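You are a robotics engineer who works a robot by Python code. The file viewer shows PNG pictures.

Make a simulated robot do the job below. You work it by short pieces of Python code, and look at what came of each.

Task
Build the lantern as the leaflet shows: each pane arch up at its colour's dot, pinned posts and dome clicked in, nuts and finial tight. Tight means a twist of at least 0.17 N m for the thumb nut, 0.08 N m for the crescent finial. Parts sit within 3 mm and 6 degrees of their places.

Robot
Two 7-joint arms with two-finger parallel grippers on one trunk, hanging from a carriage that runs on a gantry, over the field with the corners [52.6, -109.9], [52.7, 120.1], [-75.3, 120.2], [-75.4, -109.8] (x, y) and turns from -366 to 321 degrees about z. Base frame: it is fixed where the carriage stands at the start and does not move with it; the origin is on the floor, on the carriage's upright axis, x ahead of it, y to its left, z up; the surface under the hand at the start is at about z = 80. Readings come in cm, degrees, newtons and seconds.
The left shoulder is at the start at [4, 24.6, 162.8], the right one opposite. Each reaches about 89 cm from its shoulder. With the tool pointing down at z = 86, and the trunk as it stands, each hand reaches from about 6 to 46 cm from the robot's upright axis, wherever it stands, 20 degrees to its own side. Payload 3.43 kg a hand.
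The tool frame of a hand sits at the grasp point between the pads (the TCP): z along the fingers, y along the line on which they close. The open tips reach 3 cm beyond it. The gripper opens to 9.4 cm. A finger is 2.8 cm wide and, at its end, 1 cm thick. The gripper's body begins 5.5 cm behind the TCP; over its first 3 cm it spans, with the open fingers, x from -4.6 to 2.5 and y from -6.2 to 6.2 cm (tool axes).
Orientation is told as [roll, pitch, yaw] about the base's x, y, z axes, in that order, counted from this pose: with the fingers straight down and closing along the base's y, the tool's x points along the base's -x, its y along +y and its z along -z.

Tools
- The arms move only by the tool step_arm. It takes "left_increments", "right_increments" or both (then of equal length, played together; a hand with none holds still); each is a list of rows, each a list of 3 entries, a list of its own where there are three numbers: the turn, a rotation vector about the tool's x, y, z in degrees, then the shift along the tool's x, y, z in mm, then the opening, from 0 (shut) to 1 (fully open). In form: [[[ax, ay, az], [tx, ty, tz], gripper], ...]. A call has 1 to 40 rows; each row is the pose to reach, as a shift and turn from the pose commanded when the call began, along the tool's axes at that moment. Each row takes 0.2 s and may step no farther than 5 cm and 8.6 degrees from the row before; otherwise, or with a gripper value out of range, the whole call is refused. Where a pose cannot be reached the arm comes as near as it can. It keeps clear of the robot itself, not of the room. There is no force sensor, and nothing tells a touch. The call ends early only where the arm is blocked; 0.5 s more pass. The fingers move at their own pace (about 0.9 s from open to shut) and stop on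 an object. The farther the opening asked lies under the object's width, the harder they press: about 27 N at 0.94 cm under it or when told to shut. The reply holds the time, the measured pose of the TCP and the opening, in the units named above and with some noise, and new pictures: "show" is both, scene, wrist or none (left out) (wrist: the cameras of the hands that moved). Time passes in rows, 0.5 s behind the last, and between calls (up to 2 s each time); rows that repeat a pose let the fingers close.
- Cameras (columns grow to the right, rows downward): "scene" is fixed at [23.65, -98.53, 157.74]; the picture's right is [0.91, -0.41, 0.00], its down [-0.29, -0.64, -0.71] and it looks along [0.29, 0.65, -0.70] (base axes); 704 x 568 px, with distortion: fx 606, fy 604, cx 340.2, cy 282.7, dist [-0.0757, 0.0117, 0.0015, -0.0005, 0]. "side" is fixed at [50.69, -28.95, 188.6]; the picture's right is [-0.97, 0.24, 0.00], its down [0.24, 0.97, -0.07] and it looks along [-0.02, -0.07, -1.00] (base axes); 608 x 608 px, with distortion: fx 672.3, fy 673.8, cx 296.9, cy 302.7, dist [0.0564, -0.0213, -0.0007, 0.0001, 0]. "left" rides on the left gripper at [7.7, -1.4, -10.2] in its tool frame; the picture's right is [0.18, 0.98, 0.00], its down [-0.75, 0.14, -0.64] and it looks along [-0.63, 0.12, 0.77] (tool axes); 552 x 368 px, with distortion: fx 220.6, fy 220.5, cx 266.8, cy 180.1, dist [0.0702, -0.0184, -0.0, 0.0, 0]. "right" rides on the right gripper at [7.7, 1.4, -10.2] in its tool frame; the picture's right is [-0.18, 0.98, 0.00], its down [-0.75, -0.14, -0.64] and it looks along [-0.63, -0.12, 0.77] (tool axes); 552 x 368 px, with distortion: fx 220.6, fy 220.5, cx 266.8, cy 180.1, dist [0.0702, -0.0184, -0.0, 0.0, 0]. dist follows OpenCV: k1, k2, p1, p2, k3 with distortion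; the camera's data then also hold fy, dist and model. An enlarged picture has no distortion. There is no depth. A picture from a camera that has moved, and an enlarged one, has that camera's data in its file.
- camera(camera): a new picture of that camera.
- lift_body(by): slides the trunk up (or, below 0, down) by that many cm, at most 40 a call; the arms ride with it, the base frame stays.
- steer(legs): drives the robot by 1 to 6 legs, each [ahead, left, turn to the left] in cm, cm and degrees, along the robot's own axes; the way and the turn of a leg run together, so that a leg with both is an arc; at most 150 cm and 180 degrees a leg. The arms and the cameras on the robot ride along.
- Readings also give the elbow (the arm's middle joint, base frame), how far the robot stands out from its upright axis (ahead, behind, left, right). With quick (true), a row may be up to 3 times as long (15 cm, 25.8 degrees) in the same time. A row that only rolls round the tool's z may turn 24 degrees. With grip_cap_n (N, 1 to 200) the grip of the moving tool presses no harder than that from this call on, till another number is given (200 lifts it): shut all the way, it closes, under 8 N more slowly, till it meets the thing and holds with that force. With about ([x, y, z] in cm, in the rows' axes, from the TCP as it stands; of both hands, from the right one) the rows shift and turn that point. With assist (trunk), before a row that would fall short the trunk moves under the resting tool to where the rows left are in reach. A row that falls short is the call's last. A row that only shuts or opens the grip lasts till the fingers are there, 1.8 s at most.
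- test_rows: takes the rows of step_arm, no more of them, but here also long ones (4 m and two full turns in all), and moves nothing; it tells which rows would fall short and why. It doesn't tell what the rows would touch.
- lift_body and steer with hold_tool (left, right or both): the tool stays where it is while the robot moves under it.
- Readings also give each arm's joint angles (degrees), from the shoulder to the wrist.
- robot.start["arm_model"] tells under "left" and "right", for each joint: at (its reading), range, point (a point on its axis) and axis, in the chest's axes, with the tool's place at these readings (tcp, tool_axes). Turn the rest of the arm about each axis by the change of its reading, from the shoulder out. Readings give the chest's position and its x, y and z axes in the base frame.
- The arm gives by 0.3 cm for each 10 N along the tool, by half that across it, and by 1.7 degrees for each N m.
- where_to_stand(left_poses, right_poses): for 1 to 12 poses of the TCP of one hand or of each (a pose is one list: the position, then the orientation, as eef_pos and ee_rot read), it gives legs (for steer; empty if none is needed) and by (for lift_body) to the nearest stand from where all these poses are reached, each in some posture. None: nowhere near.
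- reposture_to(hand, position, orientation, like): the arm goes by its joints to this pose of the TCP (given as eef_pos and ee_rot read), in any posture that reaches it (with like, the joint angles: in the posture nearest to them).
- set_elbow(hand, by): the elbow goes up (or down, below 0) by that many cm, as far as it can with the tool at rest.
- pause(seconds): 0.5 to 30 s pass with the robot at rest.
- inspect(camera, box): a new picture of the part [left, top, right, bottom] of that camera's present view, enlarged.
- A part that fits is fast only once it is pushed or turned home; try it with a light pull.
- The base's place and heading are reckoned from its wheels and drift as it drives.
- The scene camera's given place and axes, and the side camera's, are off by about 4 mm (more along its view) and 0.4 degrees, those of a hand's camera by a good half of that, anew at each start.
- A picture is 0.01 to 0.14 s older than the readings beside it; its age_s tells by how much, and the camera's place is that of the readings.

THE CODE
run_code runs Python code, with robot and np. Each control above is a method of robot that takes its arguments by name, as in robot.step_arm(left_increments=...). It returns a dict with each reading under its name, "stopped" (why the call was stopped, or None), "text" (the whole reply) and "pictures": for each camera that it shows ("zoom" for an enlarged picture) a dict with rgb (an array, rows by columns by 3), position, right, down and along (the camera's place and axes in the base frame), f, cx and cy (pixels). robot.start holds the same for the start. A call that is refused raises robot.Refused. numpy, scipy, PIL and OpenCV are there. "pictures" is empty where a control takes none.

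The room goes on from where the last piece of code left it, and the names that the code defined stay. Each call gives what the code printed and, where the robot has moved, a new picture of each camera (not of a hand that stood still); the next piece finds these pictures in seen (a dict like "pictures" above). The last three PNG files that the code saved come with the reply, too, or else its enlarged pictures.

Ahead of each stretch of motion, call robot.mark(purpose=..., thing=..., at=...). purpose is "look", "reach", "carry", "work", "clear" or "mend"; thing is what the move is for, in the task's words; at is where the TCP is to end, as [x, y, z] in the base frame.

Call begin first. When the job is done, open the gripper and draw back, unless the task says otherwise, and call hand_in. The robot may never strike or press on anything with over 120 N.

Request:
begin()

```text
The code runs in /workdir/runs/start0.
time_s: 0.0
left_eef_pos: [55.68, 4.84, 114.44]
left_ee_rot: [0.1, 0.0, -0.1]
left_finger_gap: 9.38
left_joint angles: [27.3, -9.8, -18.2, 64.0, -1.8, -92.9, 22.3]
left_elbow: [21.67, 17.86, 134.67]
right_eef_pos: [41.28, -38.14, 114.78]
right_ee_rot: [0.0, 0.0, 0.0]
right_finger_gap: 9.37
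right_joint angles: [0.3, 3.1, 14.9, 101.3, 13.4, -102.7, -28.1]
right_elbow: [7.12, -27.36, 129.12]
trunk travel left (down, up): [-78.1, 0.0]
robot x, y, heading: [-0.36, -0.21, -0.0]
stands out: [60.7, 9.4, 31.2, 44.2]
chest position: [-0.0, -0.03, 162.76]
chest axes: [[1.0, 0.0, 0.0], [0.0, 1.0, 0.0], [0.0, 0.0, 1.0]]
at 0 s; pictures: scene, right, left, side
```

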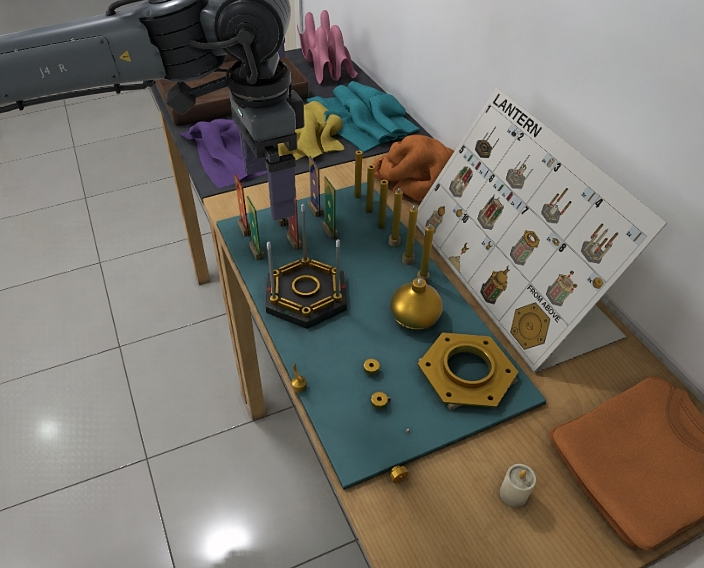

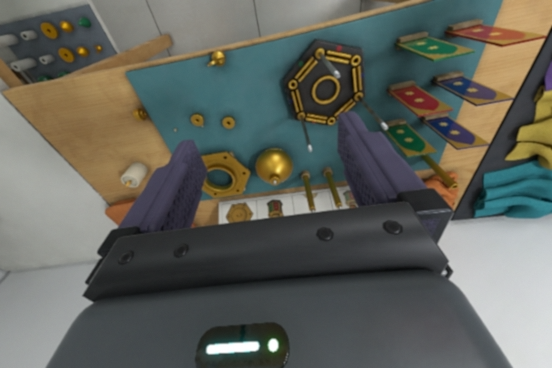

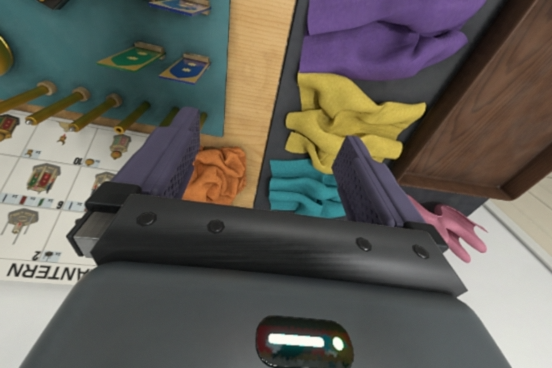

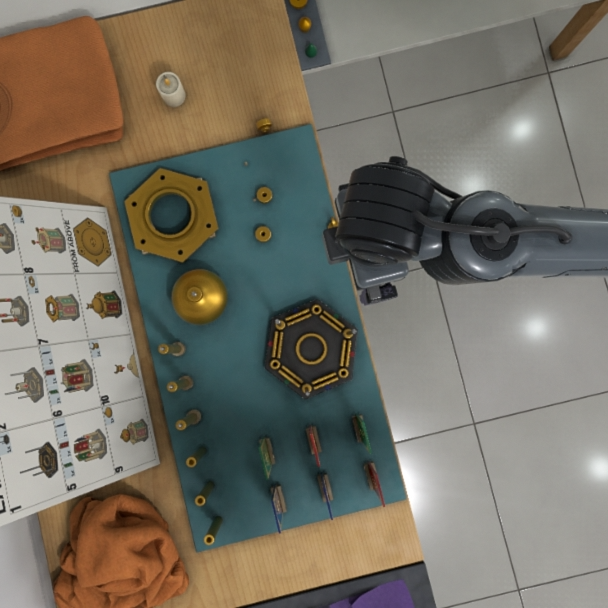

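```python
import numpy as np, cv2
from PIL import Image
print(robot.start.keys())
print(robot.start['text'])
print(robot.start['arm_model'])
def zoom(cam, box, name=None):
    r = robot.inspect(camera=cam, box=box)
    p = r['pictures']['zoom']
    if name: Image.fromarray(p['rgb']).save(name)
    return p
p=zoom('scene',[410,80,680,380],'z1.png')
print({k:v for k,v in p.items() if k!='rgb'}, p['rgb'].shape)
p=zoom('side',[0,190,170,530],'z2.png')
print({k:v for k,v in p.items() if k!='rgb'}, p['rgb'].shape)
```

```text
dict_keys(['stopped', 'text', 'time_s', 'left_eef_pos', 'left_ee_rot', 'left_finger_gap', 'left_joint angles', 'left_elbow', 'right_eef_pos', 'right_ee_rot', 'right_finger_gap', 'right_joint angles', 'right_elbow', 'trunk travel left (down, up)', 'robot x, y, heading', 'stands out', 'chest position', 'chest axes', 'pictures', 'arm_model'])
time_s: 0.0
left_eef_pos: [55.68, 4.84, 114.44]
left_ee_rot: [0.1, 0.0, -0.1]
left_finger_gap: 9.38
left_joint angles: [27.3, -9.8, -18.2, 64.0, -1.8, -92.9, 22.3]
left_elbow: [21.67, 17.86, 134.67]
right_eef_pos: [41.28, -38.14, 114.78]
right_ee_rot: [0.0, 0.0, 0.0]
right_finger_gap: 9.37
right_joint angles: [0.3, 3.1, 14.9, 101.3, 13.4, -102.7, -28.1]
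right_elbow: [7.12, -27.36, 129.12]
trunk travel left (down, up): [-78.1, 0.0]
robot x, y, heading: [-0.36, -0.21, -0.0]
stands out: [60.7, 9.4, 31.2, 44.2]
chest position: [-0.0, -0.03, 162.76]
chest axes: [[1.0, 0.0, 0.0], [0.0, 1.0, 0.0], [0.0, 0.0, 1.0]]
{'left': {'at': [27.29, -9.85, -18.15, 64.03, -1.78, -92.91, 22.35], 'range': [[-66.0, 170.0], [-23.0, 147.0], [-147.0, 147.0], [2.0, 144.0], [-84.0, 84.0], [-115.0, 115.0], [-172.0, 172.0]], 'point': [[4.0, 17.32, 0.0], [4.0, 24.62, 0.0], [8.59, 22.88, -8.9], [21.87, 17.86, -28.15], [48.48, 7.87, -29.84], [55.7, 4.9, -29.44], [55.7, 4.9, -34.94]], 'axis': [[0.0, -1.0, 0.0], [0.8887, 0.0, 0.4585], [-0.4517, 0.171, 0.8756], [-0.3514, -0.9362, 0.0016], [-0.047, 0.0194, 0.9987], [-0.3802, -0.9249, 0.0], [-0.0001, 0.0001, 1.0]], 'slides': [False, False, False, False, False, False, False], 'tcp': [55.7, 4.9, -48.44], 'tool_axes': [[-1.0, 0.0, -0.0001], [0.0, 1.0, -0.0001], [0.0001, -0.0001, -1.0]]}, 'right': {'at': [0.26, 3.11, 14.94, 101.32, 13.44, -102.71, -28.1], 'range': [[-66.0, 170.0], [-23.0, 147.0], [-147.0, 147.0], [2.0, 144.0], [-84.0, 84.0], [-115.0, 115.0], [-172.0, 172.0]], 'point': [[4.0, -17.32, 0.0], [4.0, -24.62, 0.0], [4.05, -25.17, -10.15], [7.17, -27.26, -33.77], [34.57, -34.43, -30.76], [41.29, -38.02, -29.04], [41.3, -38.02, -34.54]], 'axis': [[0.0, -1.0, 0.0], [-1.0, 0.0, -0.0045], [0.0045, -0.0542, -0.9985], [-0.2581, -0.9648, 0.0512], [0.1942, -0.1037, -0.9755], [-0.471, -0.8821, 0.0], [0.0001, 0.0, -1.0]], 'slides': [False, False, False, False, False, False, False], 'tcp': [41.3, -38.02, -48.04], 'tool_axes': [[-1.0, 0.0, -0.0001], [0.0, 1.0, 0.0], [0.0001, 0.0, -1.0]]}}
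{'position': array([ 23.65, -98.53, 157.74]), 'right': array([ 0.9128, -0.4085,  0.    ]), 'down': array([-0.2865, -0.6401, -0.7129]), 'along': array([ 0.2912,  0.6507, -0.7013]), 'f': 1110.6, 'cx': -2.7, 'cy': 386.5, 'age_s': 0.096} (570, 704, 3)
{'position': array([ 50.69, -28.95, 188.6 ]), 'right': array([-0.9714,  0.2376,  0.    ]), 'down': array([ 0.2371,  0.9691, -0.0683]), 'along': array([-0.0162, -0.0663, -0.9977]), 'f': 1212.2, 'cx': 559.9, 'cy': 201.8, 'age_s': 0.115} (608, 608, 3)
at 0 s; pictures: z1.png, z2.png
```

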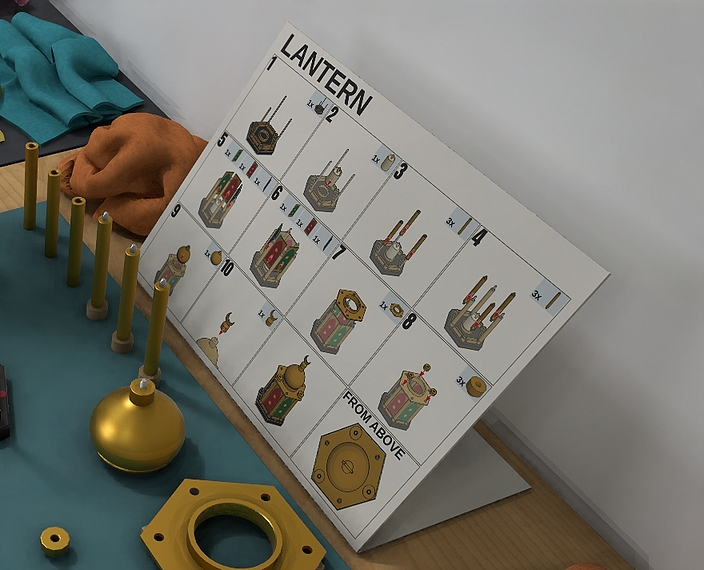

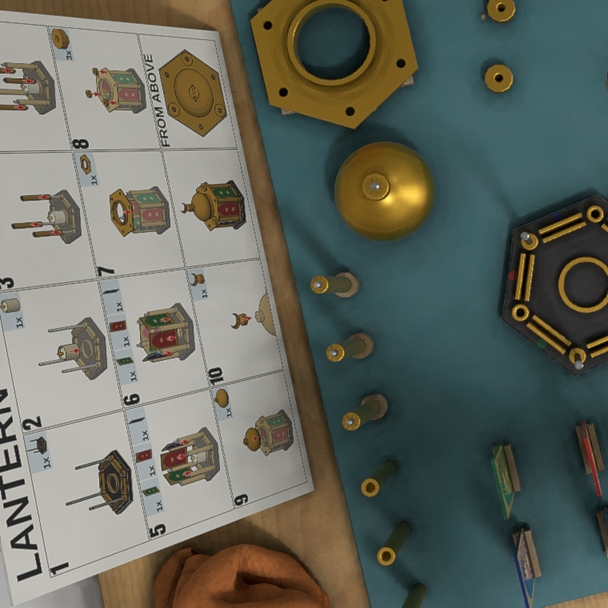

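```python
def zrot(cam, box, name, rot=0):
    p=zoom(cam,box); im=Image.fromarray(p['rgb']).rotate(rot,expand=True); im.save(name); return p
zrot('side',[0,395,110,505],'z1.png',-90)
zrot('side',[0,295,110,405],'z2.png',-90)
zrot('side',[0,200,120,320],'z3.png',-90)
```

```text
at 0 s; pictures: z1.png, z2.png, z3.png
```

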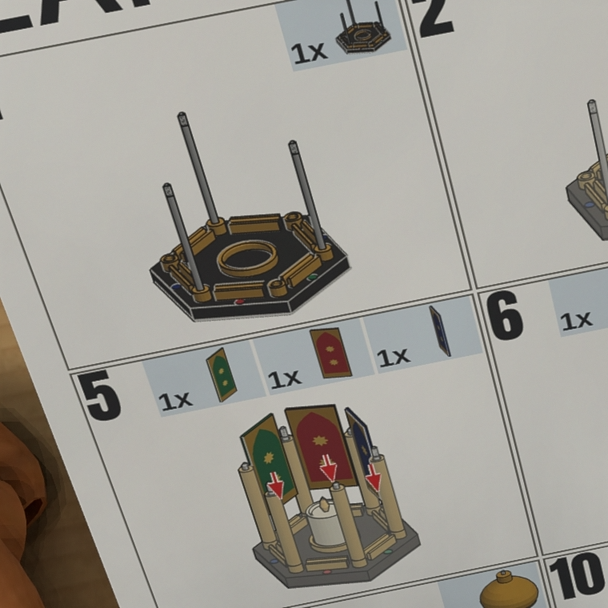

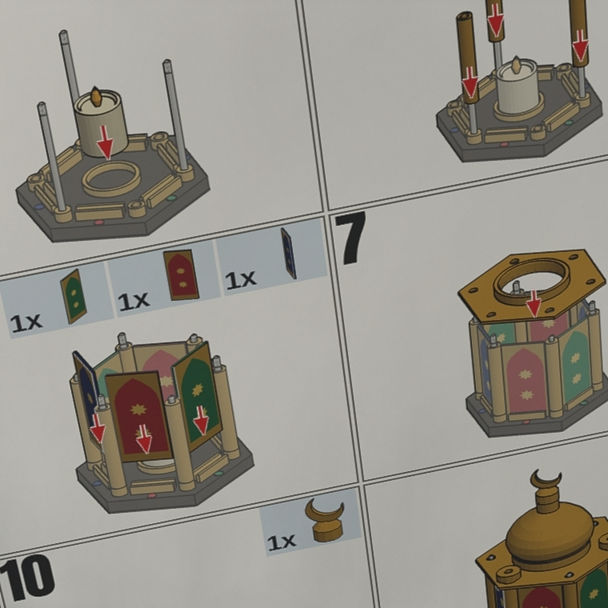

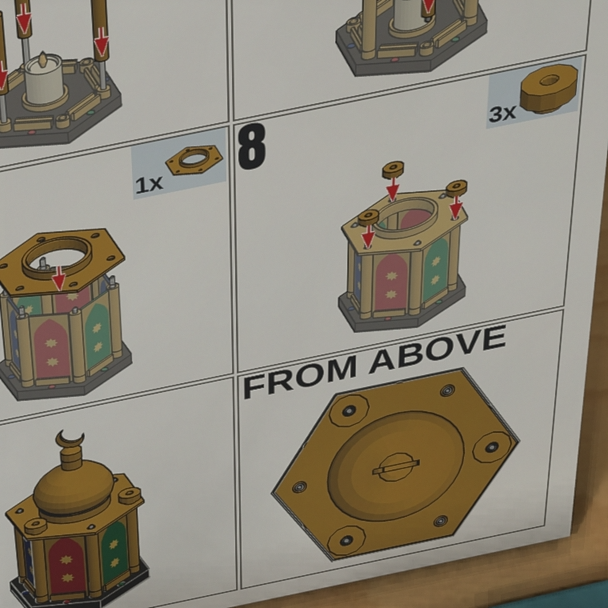

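```python
zrot('scene',[465,105,575,205],'z1.png',0)
zrot('scene',[525,175,645,285],'z2.png',0)
zrot('scene',[435,150,555,270],'z3.png',0)
```

```text
at 0 s; pictures: z1.png, z2.png, z3.png
```

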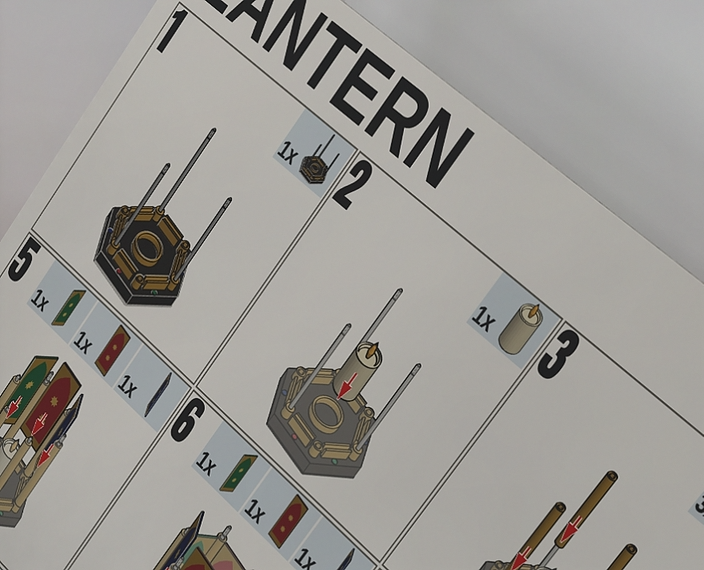

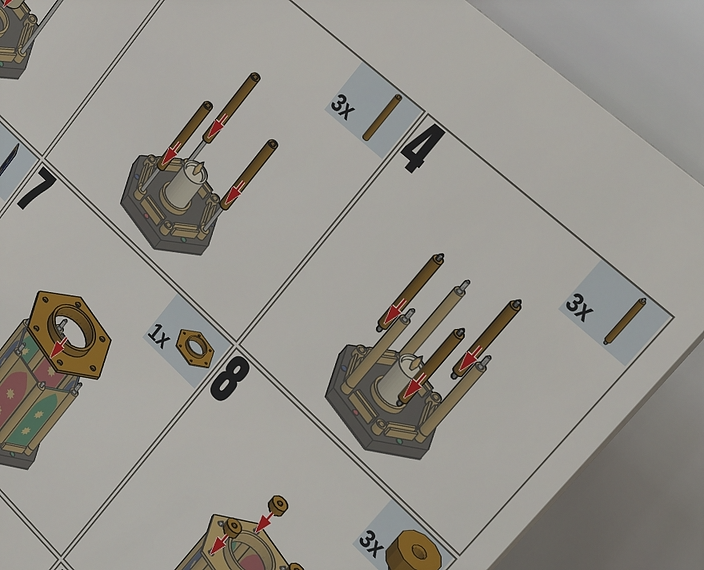

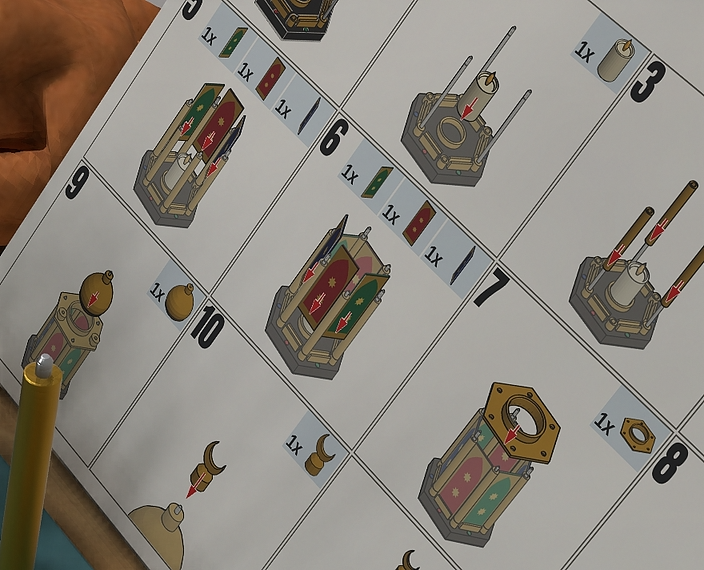

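```python
zrot('scene',[255,220,365,330],'z1.png',0)
zrot('side',[255,290,365,400],'z2.png',0)
zrot('scene',[225,150,355,270],'z3.png',0)
```

```text
at 0 s; pictures: z1.png, z2.png, z3.png
```

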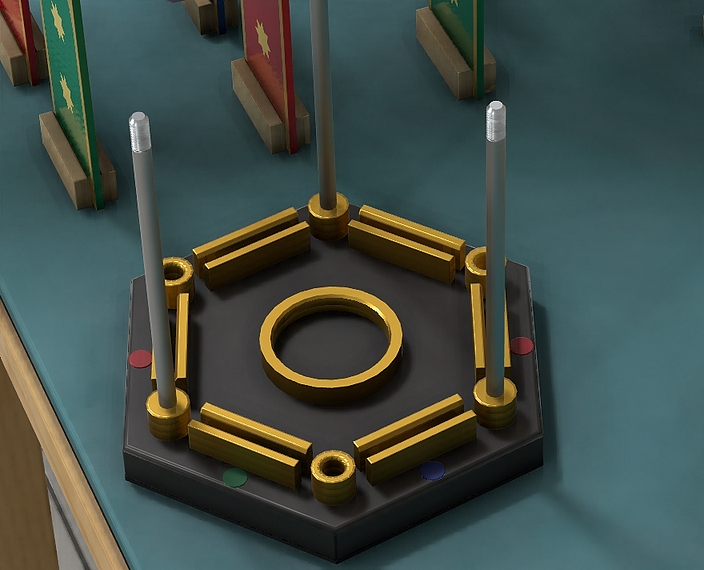

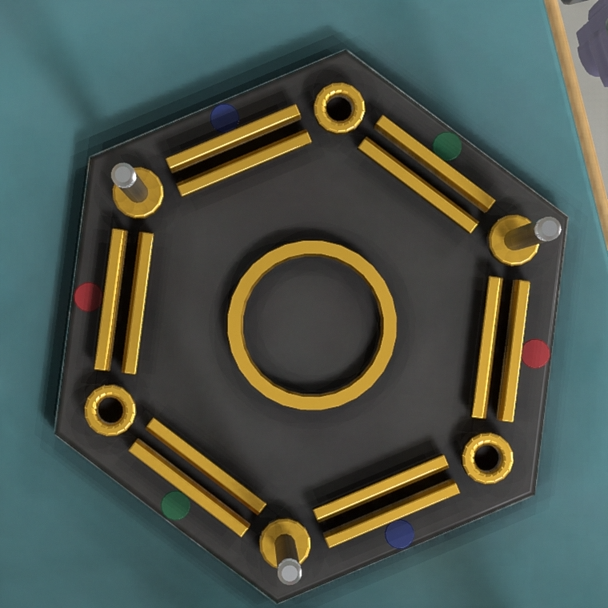

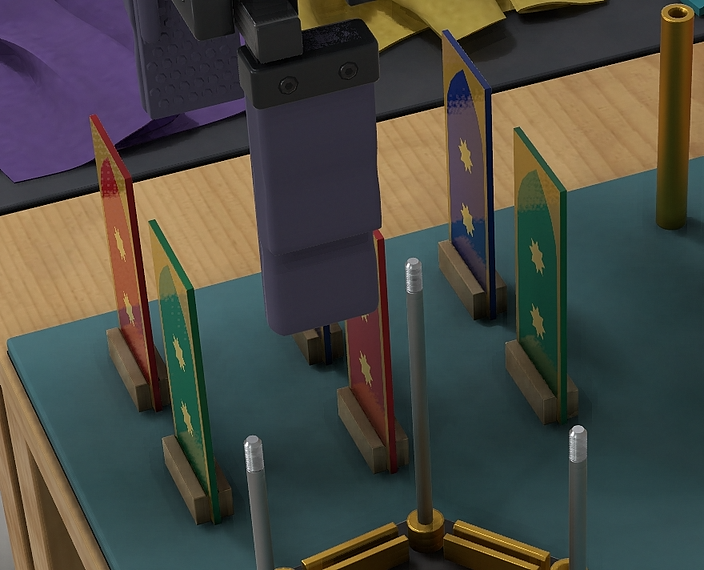

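```python
zrot('scene',[340,140,470,290],'z1.png',0)
zrot('scene',[380,265,530,415],'z2.png',0)
zrot('scene',[280,350,430,490],'z3.png',0)
```

```text
at 0 s; pictures: z1.png, z2.png, z3.png
```

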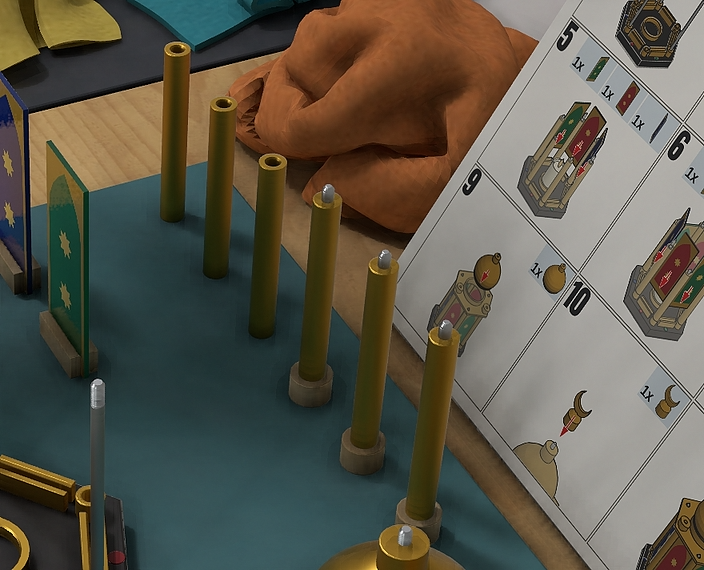

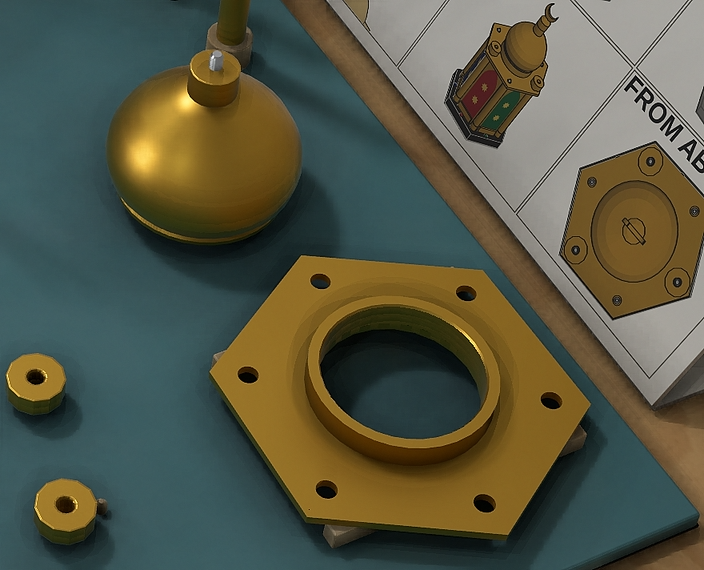

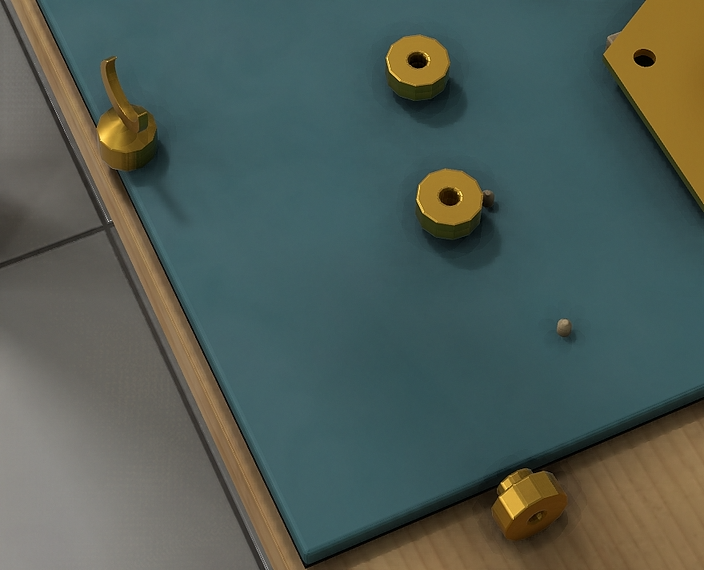

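```python
zrot('scene',[375,450,425,500],'z1.png',0)
zrot('side',[225,105,305,185],'z2.png',0)
zrot('side',[235,175,345,255],'z3.png',0)
```

```text
at 0 s; pictures: z1.png, z2.png, z3.png
```

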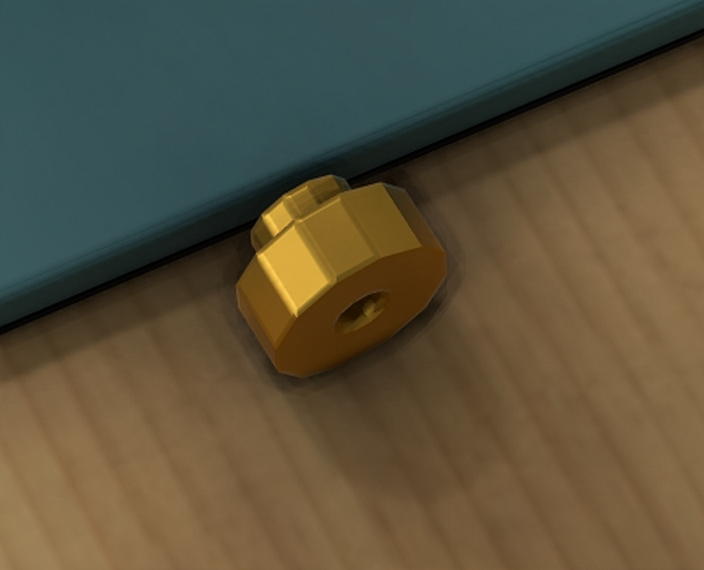

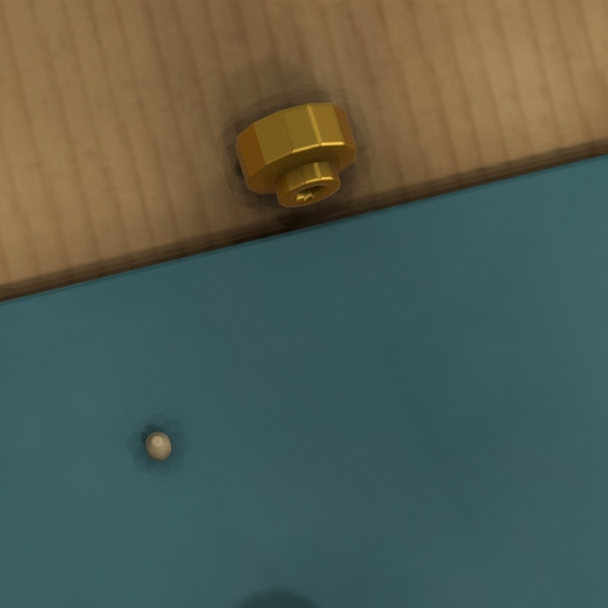

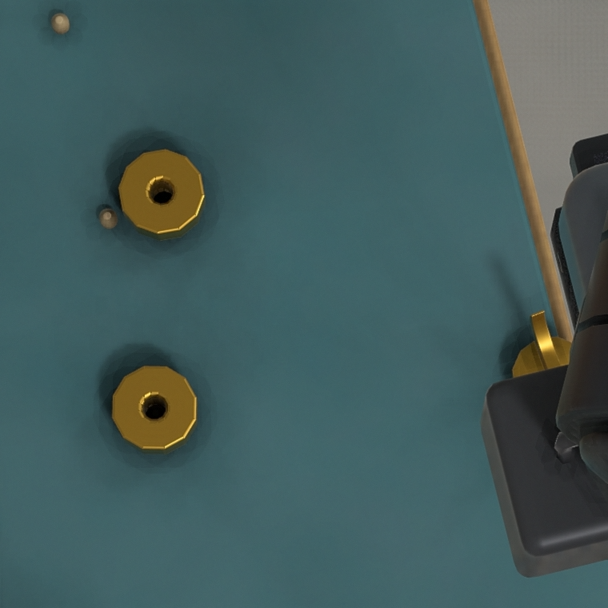

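```python
zrot('scene',[480,450,560,520],'z1.png',0)
zrot('side',[245,400,405,545],'z2.png',0)
zrot('right',[370,10,550,170],'z3.png',0)
```

```text
at 0 s; pictures: z1.png, z2.png, z3.png
```

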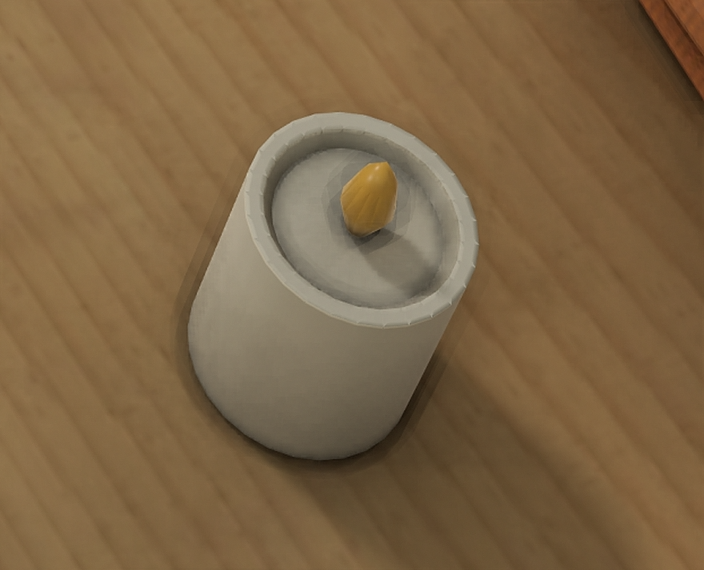

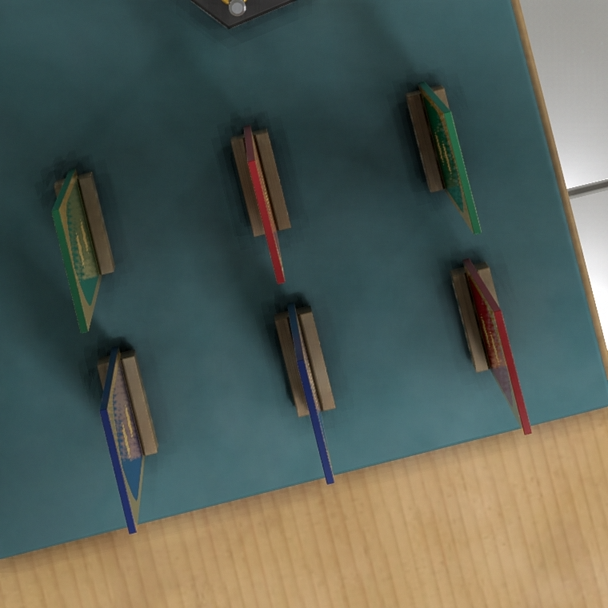

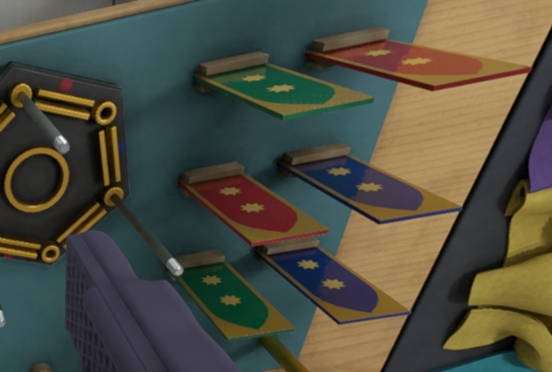

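```python
from scipy.spatial.transform import Rotation as Rot
np.set_printoptions(precision=3, suppress=True, linewidth=160)
def ray(p,u,v):
    d = p['right']*(u-p['cx'])/p['f'] + p['down']*(v-p['cy'])/p.get('fy',p['f']) + p['along']
    return np.array(p['position'],float), d/np.linalg.norm(d)
def tri(*rays):
    A=np.zeros((3,3));b=np.zeros(3)
    for o,d in rays:
        M=np.eye(3)-np.outer(d,d);A+=M;b+=M@o
    X=np.linalg.solve(A,b)
    return X,[float(np.linalg.norm((np.eye(3)-np.outer(d,d))@(X-o))) for o,d in rays]
def onz(r,z):
    o,d=r; return o+d*(z-o[2])/d[2]
def proj(p,X):
    X=np.atleast_2d(X)-p['position']
    z=X@p['along']; return np.c_[p['cx']+p['f']*(X@p['right'])/z, p['cy']+p['f']*(X@p['down'])/z]
a=zoom('scene',[255,220,365,330]); b=zoom('side',[255,290,365,400])
for p in (a,b): print({k:v for k,v in p.items() if k!='rgb'}, p['rgb'].shape)
pts={'rodA(-x)':((139,116),(548,229)),'rodB(+x)':((496,104),(124,175)),'sock(-y)':((333,465),(339,107)),'sock(-x)':((174,271),(488,458)),
'ring':((331,338),(312,324)),'dotR1':((140,358),(536,353)),'dotR2':((521,346),(87,297)),'dotG':((234,477),(447,147)),'dotB':((431,470),(225,118))}
for k,(pa,pb) in pts.items():
    print(k,*tri(ray(a,*pa),ray(b,*pb)))
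print(robot.start['pictures']['right'].keys())
for c in ('right','left'):
    print({k:v for k,v in robot.start['pictures'][c].items() if k!='rgb'})
```

```text
{'position': array([ 23.65, -98.53, 157.74]), 'right': array([ 0.913, -0.408,  0.   ]), 'down': array([-0.286, -0.64 , -0.713]), 'along': array([ 0.291,  0.651, -0.701]), 'f': 3121.6, 'cx': 508.1, 'cy': 324.9, 'age_s': 0.096} (570, 704, 3)
{'position': array([ 50.69, -28.95, 188.6 ]), 'right': array([-0.971,  0.238,  0.   ]), 'down': array([ 0.237,  0.969, -0.068]), 'along': array([-0.016, -0.066, -0.998]), 'f': 3715.7, 'cx': 231.7, 'cy': 70.8, 'age_s': 0.115} (608, 608, 3)
rodA(-x) [ 42.532 -29.387  96.817] [0.013323453090560631, 0.013323453090565669]
rodB(+x) [ 52.442 -33.193  96.794] [0.046201706123959345, 0.046201706123939555]
sock(-y) [ 46.32  -34.161  84.548] [0.0015097502200216203, 0.0015097502200045543]
sock(-x) [ 44.671 -23.678  84.65 ] [0.03426145475841741, 0.0342614547584208]
ring [ 48.51  -28.447  84.205] [0.012053179245458135, 0.012053179245469375]
dotR1 [ 42.541 -26.145  83.596] [0.00954142734039542, 0.009541427340380751]
dotR2 [ 54.48  -30.69   83.437] [0.00524308908536572, 0.005243089085361684]
dotG [ 43.558 -32.382  83.445] [0.015263872150128283, 0.015263872150144244]
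dotB [ 49.485 -34.681  83.429] [0.0001262414076700982, 0.00012624140767121506]
dict_keys(['position', 'right', 'down', 'along', 'f', 'cx', 'cy', 'fy', 'dist', 'model', 'age_s', 'rgb'])
{'position': array([ 33.55, -36.62, 124.92]), 'right': array([0.183, 0.983, 0.002]), 'down': array([ 0.753, -0.142,  0.642]), 'along': array([ 0.631, -0.117, -0.767]), 'f': 220.6, 'cx': 266.8, 'cy': 180.1, 'fy': 220.5, 'dist': array([ 0.07 , -0.018, -0.   ,  0.   ,  0.   ]), 'model': 'radial', 'age_s': 0.049}
{'position': array([ 48.09,   3.25, 124.52]), 'right': array([-0.184,  0.983,  0.   ]), 'down': array([0.754, 0.141, 0.641]), 'along': array([ 0.63 ,  0.118, -0.767]), 'f': 220.6, 'cx': 266.8, 'cy': 180.1, 'fy': 220.5, 'dist': array([ 0.07 , -0.018, -0.   ,  0.   ,  0.   ]), 'model': 'radial', 'age_s': 0.026}
at 0 s; pictures: 022_zoom.png, 023_zoom.png
```

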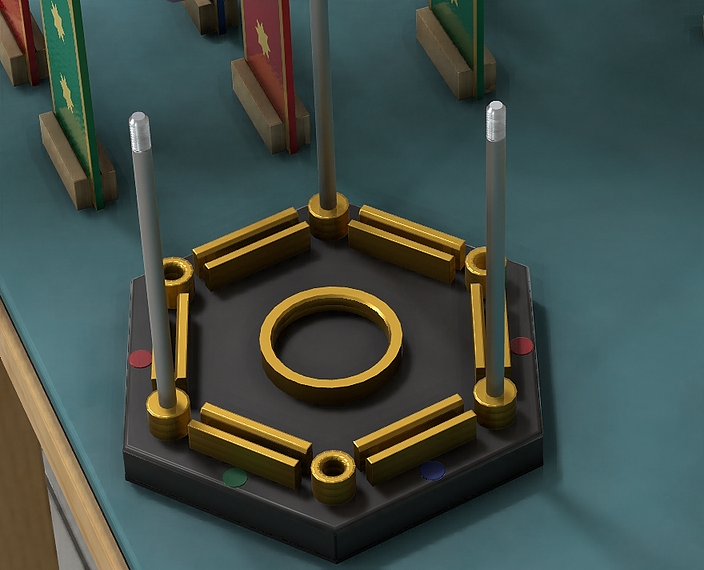

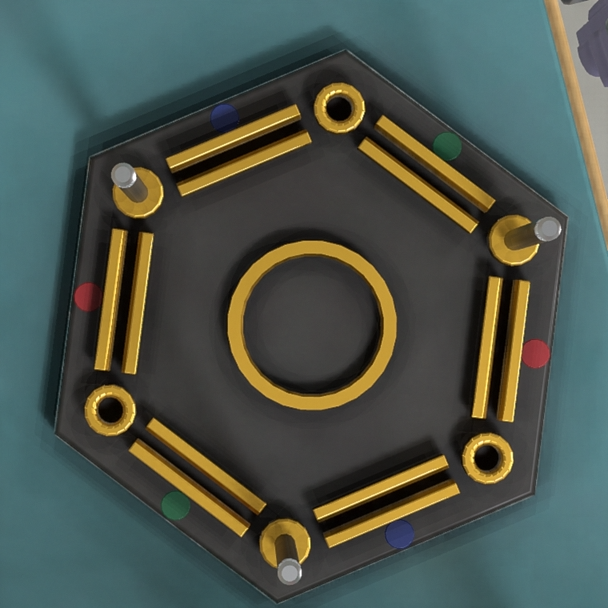

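```python
Z={}
def Zm(key,cam,box,save=None):
    p=zoom(cam,box,save); Z[key]=p; return p
Zm('s_sl','side',[150,445,255,550],'z1.png')
Zm('s_po','side',[135,330,240,435],'z2.png')
Zm('c_po','scene',[345,145,460,285],'z3.png')
```

```text
at 0 s; pictures: z1.png, z2.png, z3.png
```

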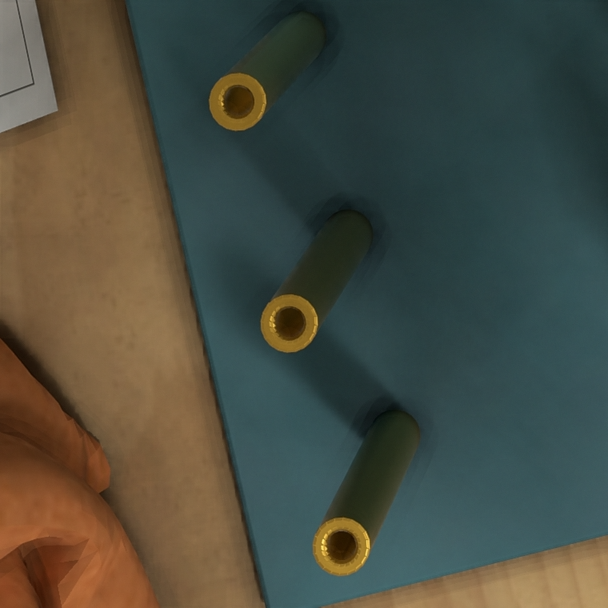

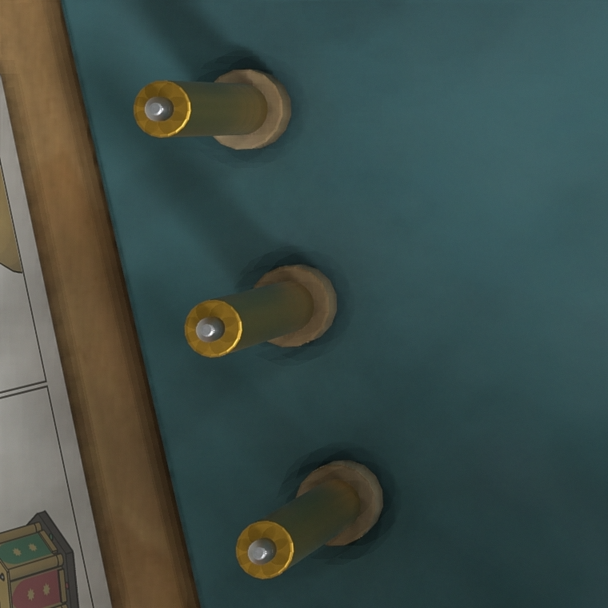

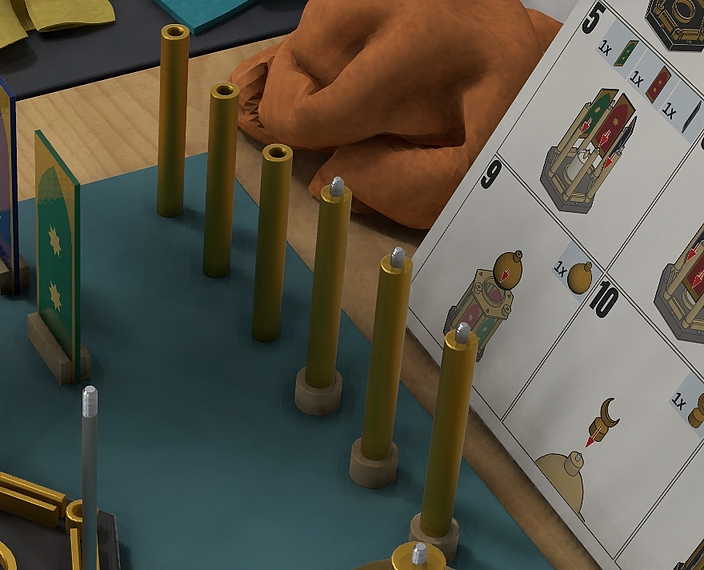

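```python
Zm('s_pl','side',[118,162,223,267],'z1.png')
Zm('s_do','side',[150,245,250,345],'z2.png')
Zm('s_ca','side',[130,50,210,130],'z3.png')
```

```text
at 0 s; pictures: z1.png, z2.png, z3.png
```

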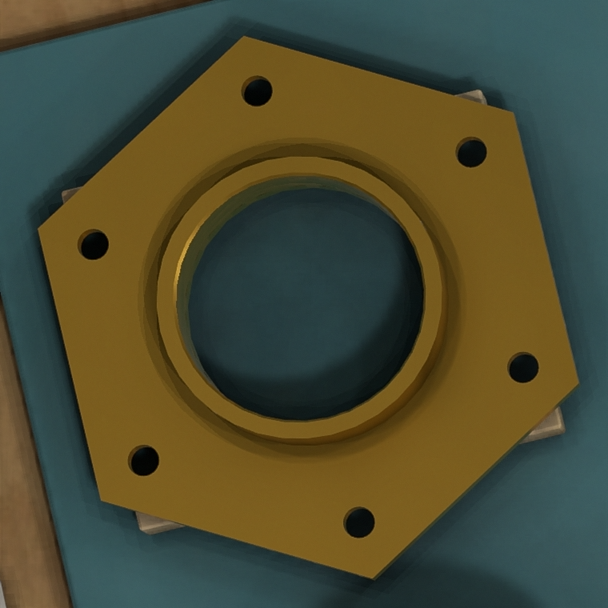

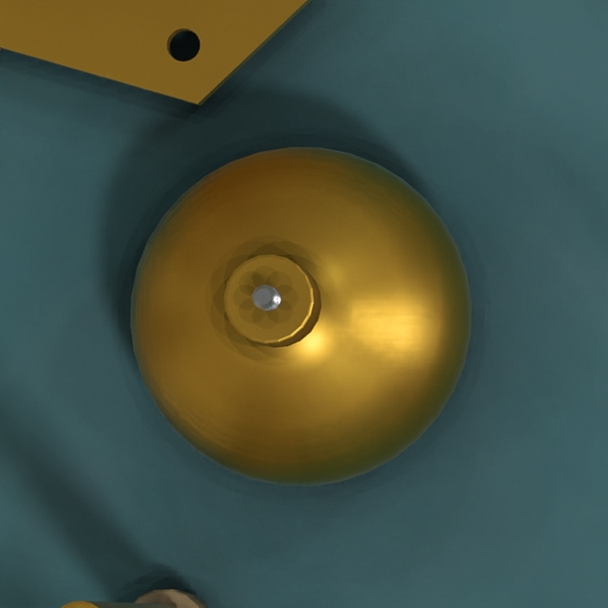

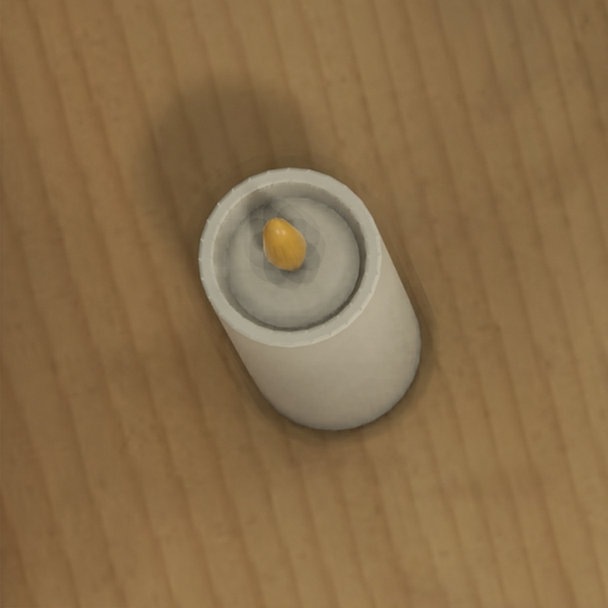

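```python
Z['c_base']=a; Z['s_base']=b
Zm('c_dp','scene',[380,265,530,415]); Zm('c_nu','scene',[280,350,430,490]); Zm('c_ca','scene',[480,450,560,520]); Zm('c_pa','scene',[225,150,355,270])
Zm('s_nu','side',[235,175,345,255]); Zm('s_n3','side',[225,105,305,185]); Zm('c_n3','scene',[375,450,425,500]); Zm('s_pa','side',[245,400,405,545])
OBS={
'rodA':[('c_base',139,116),('s_base',548,229)],
'rodB':[('c_base',496,104),('s_base',124,175)],
'rodC':[('c_pa',414,261),('s_base',290,572)],
'sockS':[('c_base',333,465),('s_base',339,107)],
'sockW':[('c_base',174,271),('s_base',488,458)],
'dotR1':[('c_base',140,358),('s_base',536,353)],
'dotR2':[('c_base',521,346),('s_base',87,297)],
'dotG':[('c_base',234,477),('s_base',447,147)],
'dotB':[('c_base',431,470),('s_base',225,118)],
'sl1':[('c_po',277,152),('s_sl',238,101)],
'sl2':[('c_po',225,91),('s_sl',289,323)],
'sl3':[('c_po',175,32),('s_sl',341,546)],
'po1':[('c_po',464,326),('s_po',157,109)],
'po2':[('c_po',398,250),('s_po',207,329)],
'po3':[('c_po',337,180),('s_po',259,552)],
'po1s':[('c_po',461,341),('s_po',162,108)],
'po2s':[('c_po',395,265),('s_po',213,328)],
'po3s':[('c_po',335,194),('s_po',265,549)],
'domepin':[('c_dp',216,54),('s_do',263,297)],
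'domeneck':[('c_dp',214,67),('s_do',268,299)],
'h1':[('c_dp',320,281),('s_pl',359,522)],
'h2':[('c_dp',466,293),('s_pl',143,460)],
'h3':[('c_dp',551,400),('s_pl',93,244)],
'h4':[('c_dp',484,503),('s_pl',257,91)],
'h5':[('c_dp',326,489),('s_pl',471,152)],
'h6':[('c_dp',247,374),('s_pl',523,367)],
'platering':[('c_dp',404,371),('s_pl',299,297)],
'nut1':[('c_nu',418,60),('s_nu',154,406)],
'nut2':[('c_nu',449,197),('s_nu',161,190)],
'peg2':[('c_nu',489,193),('s_nu',106,214)],
'peg3':[('c_nu',564,322),('s_nu',59,18)],
'candle':[('c_ca',361,220),('s_ca',290,257)],
'G1a':[('c_pa',153,221),('s_pa',478,232)],'G1b':[('c_pa',191,277),('s_pa',449,112)],
'R2a':[('c_pa',94,116),('s_pa',528,433)],'R2b':[('c_pa',129,177),('s_pa',498,310)],
'G3a':[('c_pa',517,128),('s_pa',85,332)],'G3b':[('c_pa',564,191),('s_pa',56,209)],
'B3a':[('c_pa',446,31),('s_pa',133,532)],'B3b':[('c_pa',489,92),('s_pa',104,409)],
'R1b':[('c_pa',380,232),('s_pa',252,162)],
}
P0={}
for k,o in OBS.items():
    X,e=tri(*[ray(Z[z],u,v) for z,u,v in o]); P0[k]=X; print(k,X,round(e[0],3))
```

```text
rodA [ 42.532 -29.387  96.817] 0.013
rodB [ 52.442 -33.193  96.794] 0.046
rodC [ 50.778 -22.761  96.941] 0.042
sockS [ 46.32  -34.161  84.548] 0.002
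sockW [ 44.671 -23.678  84.65 ] 0.034
dotR1 [ 42.541 -26.145  83.596] 0.01
dotR2 [ 54.48  -30.69   83.437] 0.005
dotG [ 43.558 -32.382  83.445] 0.015
dotB [ 49.485 -34.681  83.429] 0.0
sl1 [ 68.891 -17.18   92.743] 0.078
sl2 [ 68.905 -11.747  92.737] 0.085
sl3 [68.858 -6.351 92.862] 0.074
po1 [ 69.017 -33.464  94.53 ] 0.111
po2 [ 68.975 -28.046  94.667] 0.077
po3 [ 68.949 -22.614  94.725] 0.075
po1s [ 69.006 -33.477  93.759] 0.071
po2s [ 68.959 -28.015  93.858] 0.048
po3s [ 68.93  -22.594  93.97 ] 0.065
domepin [ 63.559 -40.367  90.261] 0.038
domeneck [ 63.545 -40.376  89.498] 0.03
h1 [ 65.031 -48.109  82.978] 0.053
h2 [ 70.386 -51.185  82.921] 0.067
h3 [ 70.398 -57.341  82.853] 0.064
h4 [ 65.073 -60.425  82.8  ] 0.046
h5 [ 59.732 -57.35   82.854] 0.03
h6 [ 59.695 -51.184  82.972] 0.025
platering [ 65.092 -54.294  83.981] 0.061
nut1 [ 51.63  -47.863  83.142] 0.021
nut2 [ 49.944 -53.922  83.04 ] 0.003
peg2 [ 51.673 -53.834  82.154] 0.019
peg3 [ 51.627 -59.781  82.101] 0.01
candle [ 60.467 -73.849  85.264] 0.039
G1a [ 44.168 -12.525  93.779] 0.021
G1b [ 44.191 -17.064  94.317] 0.039
R2a [44.163 -5.114 93.866] 0.008
R2b [44.155 -9.656 93.921] 0.019
G3a [ 59.015 -12.449  93.731] 0.067
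G3b [ 59.01  -17.012  93.73 ] 0.072
B3a [58.991 -5.122 93.864] 0.069
B3b [59.008 -9.588 93.649] 0.078
R1b [ 51.589 -16.98   94.036] 0.025
at 0 s; pictures: 035_zoom.png, 036_zoom.png, 037_zoom.png
```

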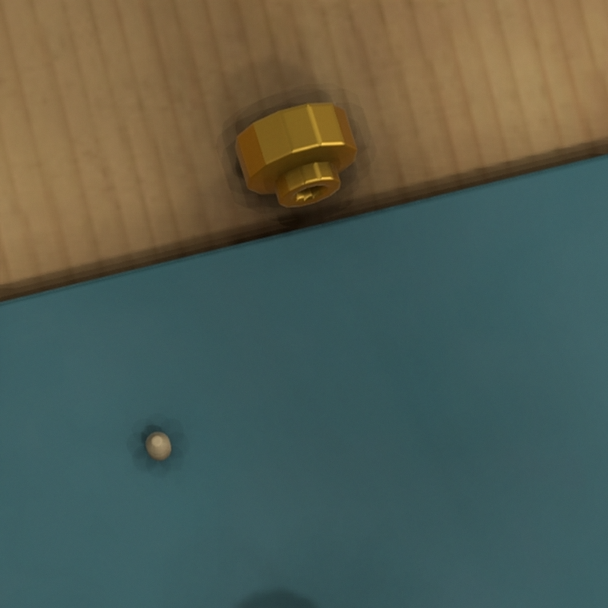

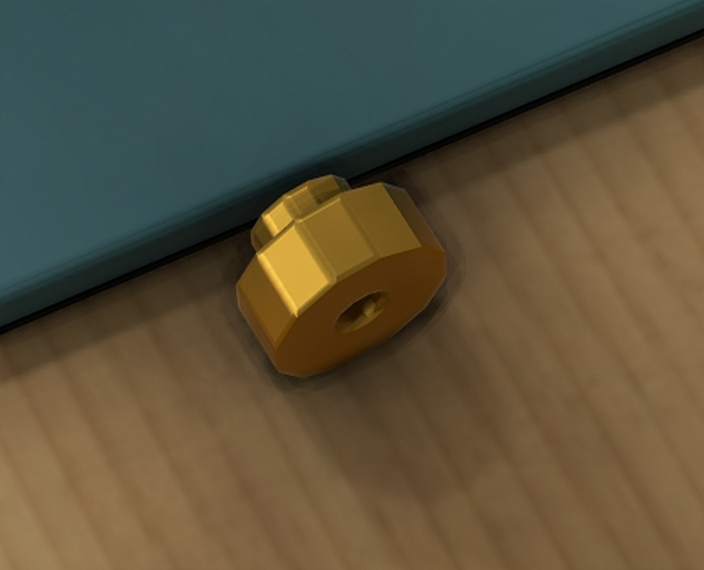

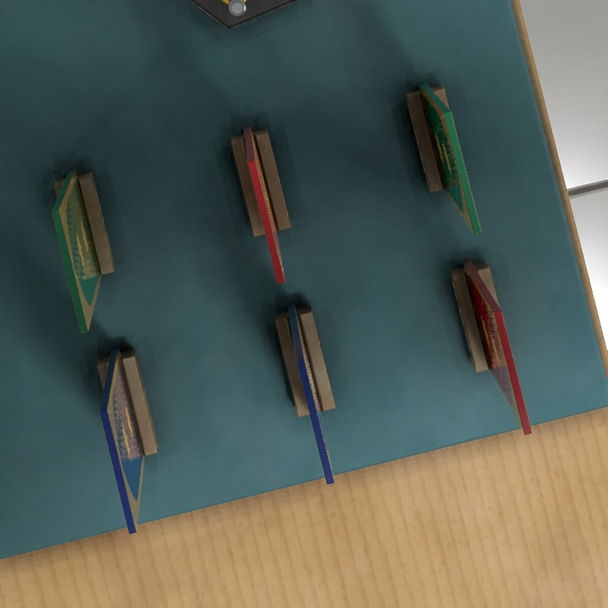

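```python
Zm('c_gr','scene',[200,40,350,230],'z1.png')
Zm('r0a','right',[170,30,400,200],'z2.png')
Zm('c_fi','scene',[275,355,325,400],'z3.png')
for i in range(4):
    r=robot.camera(camera='right'); print({k:v for k,v in r.items() if k not in('pictures','text')}); print(r['pictures']['right']['position'], r['pictures']['right']['along'])
print(r['text'])
```

```text
{'stopped': None, 'taken': ''}
[ 33.55 -36.62 124.92] [ 0.631 -0.117 -0.767]
{'stopped': None, 'taken': ''}
[ 33.55 -36.62 124.92] [ 0.631 -0.117 -0.767]
{'stopped': None, 'taken': ''}
[ 33.55 -36.62 124.92] [ 0.631 -0.117 -0.767]
{'stopped': None, 'taken': ''}
[ 33.55 -36.62 124.92] [ 0.631 -0.117 -0.767]
taken
at 0 s; pictures: z1.png, z2.png, z3.png
```

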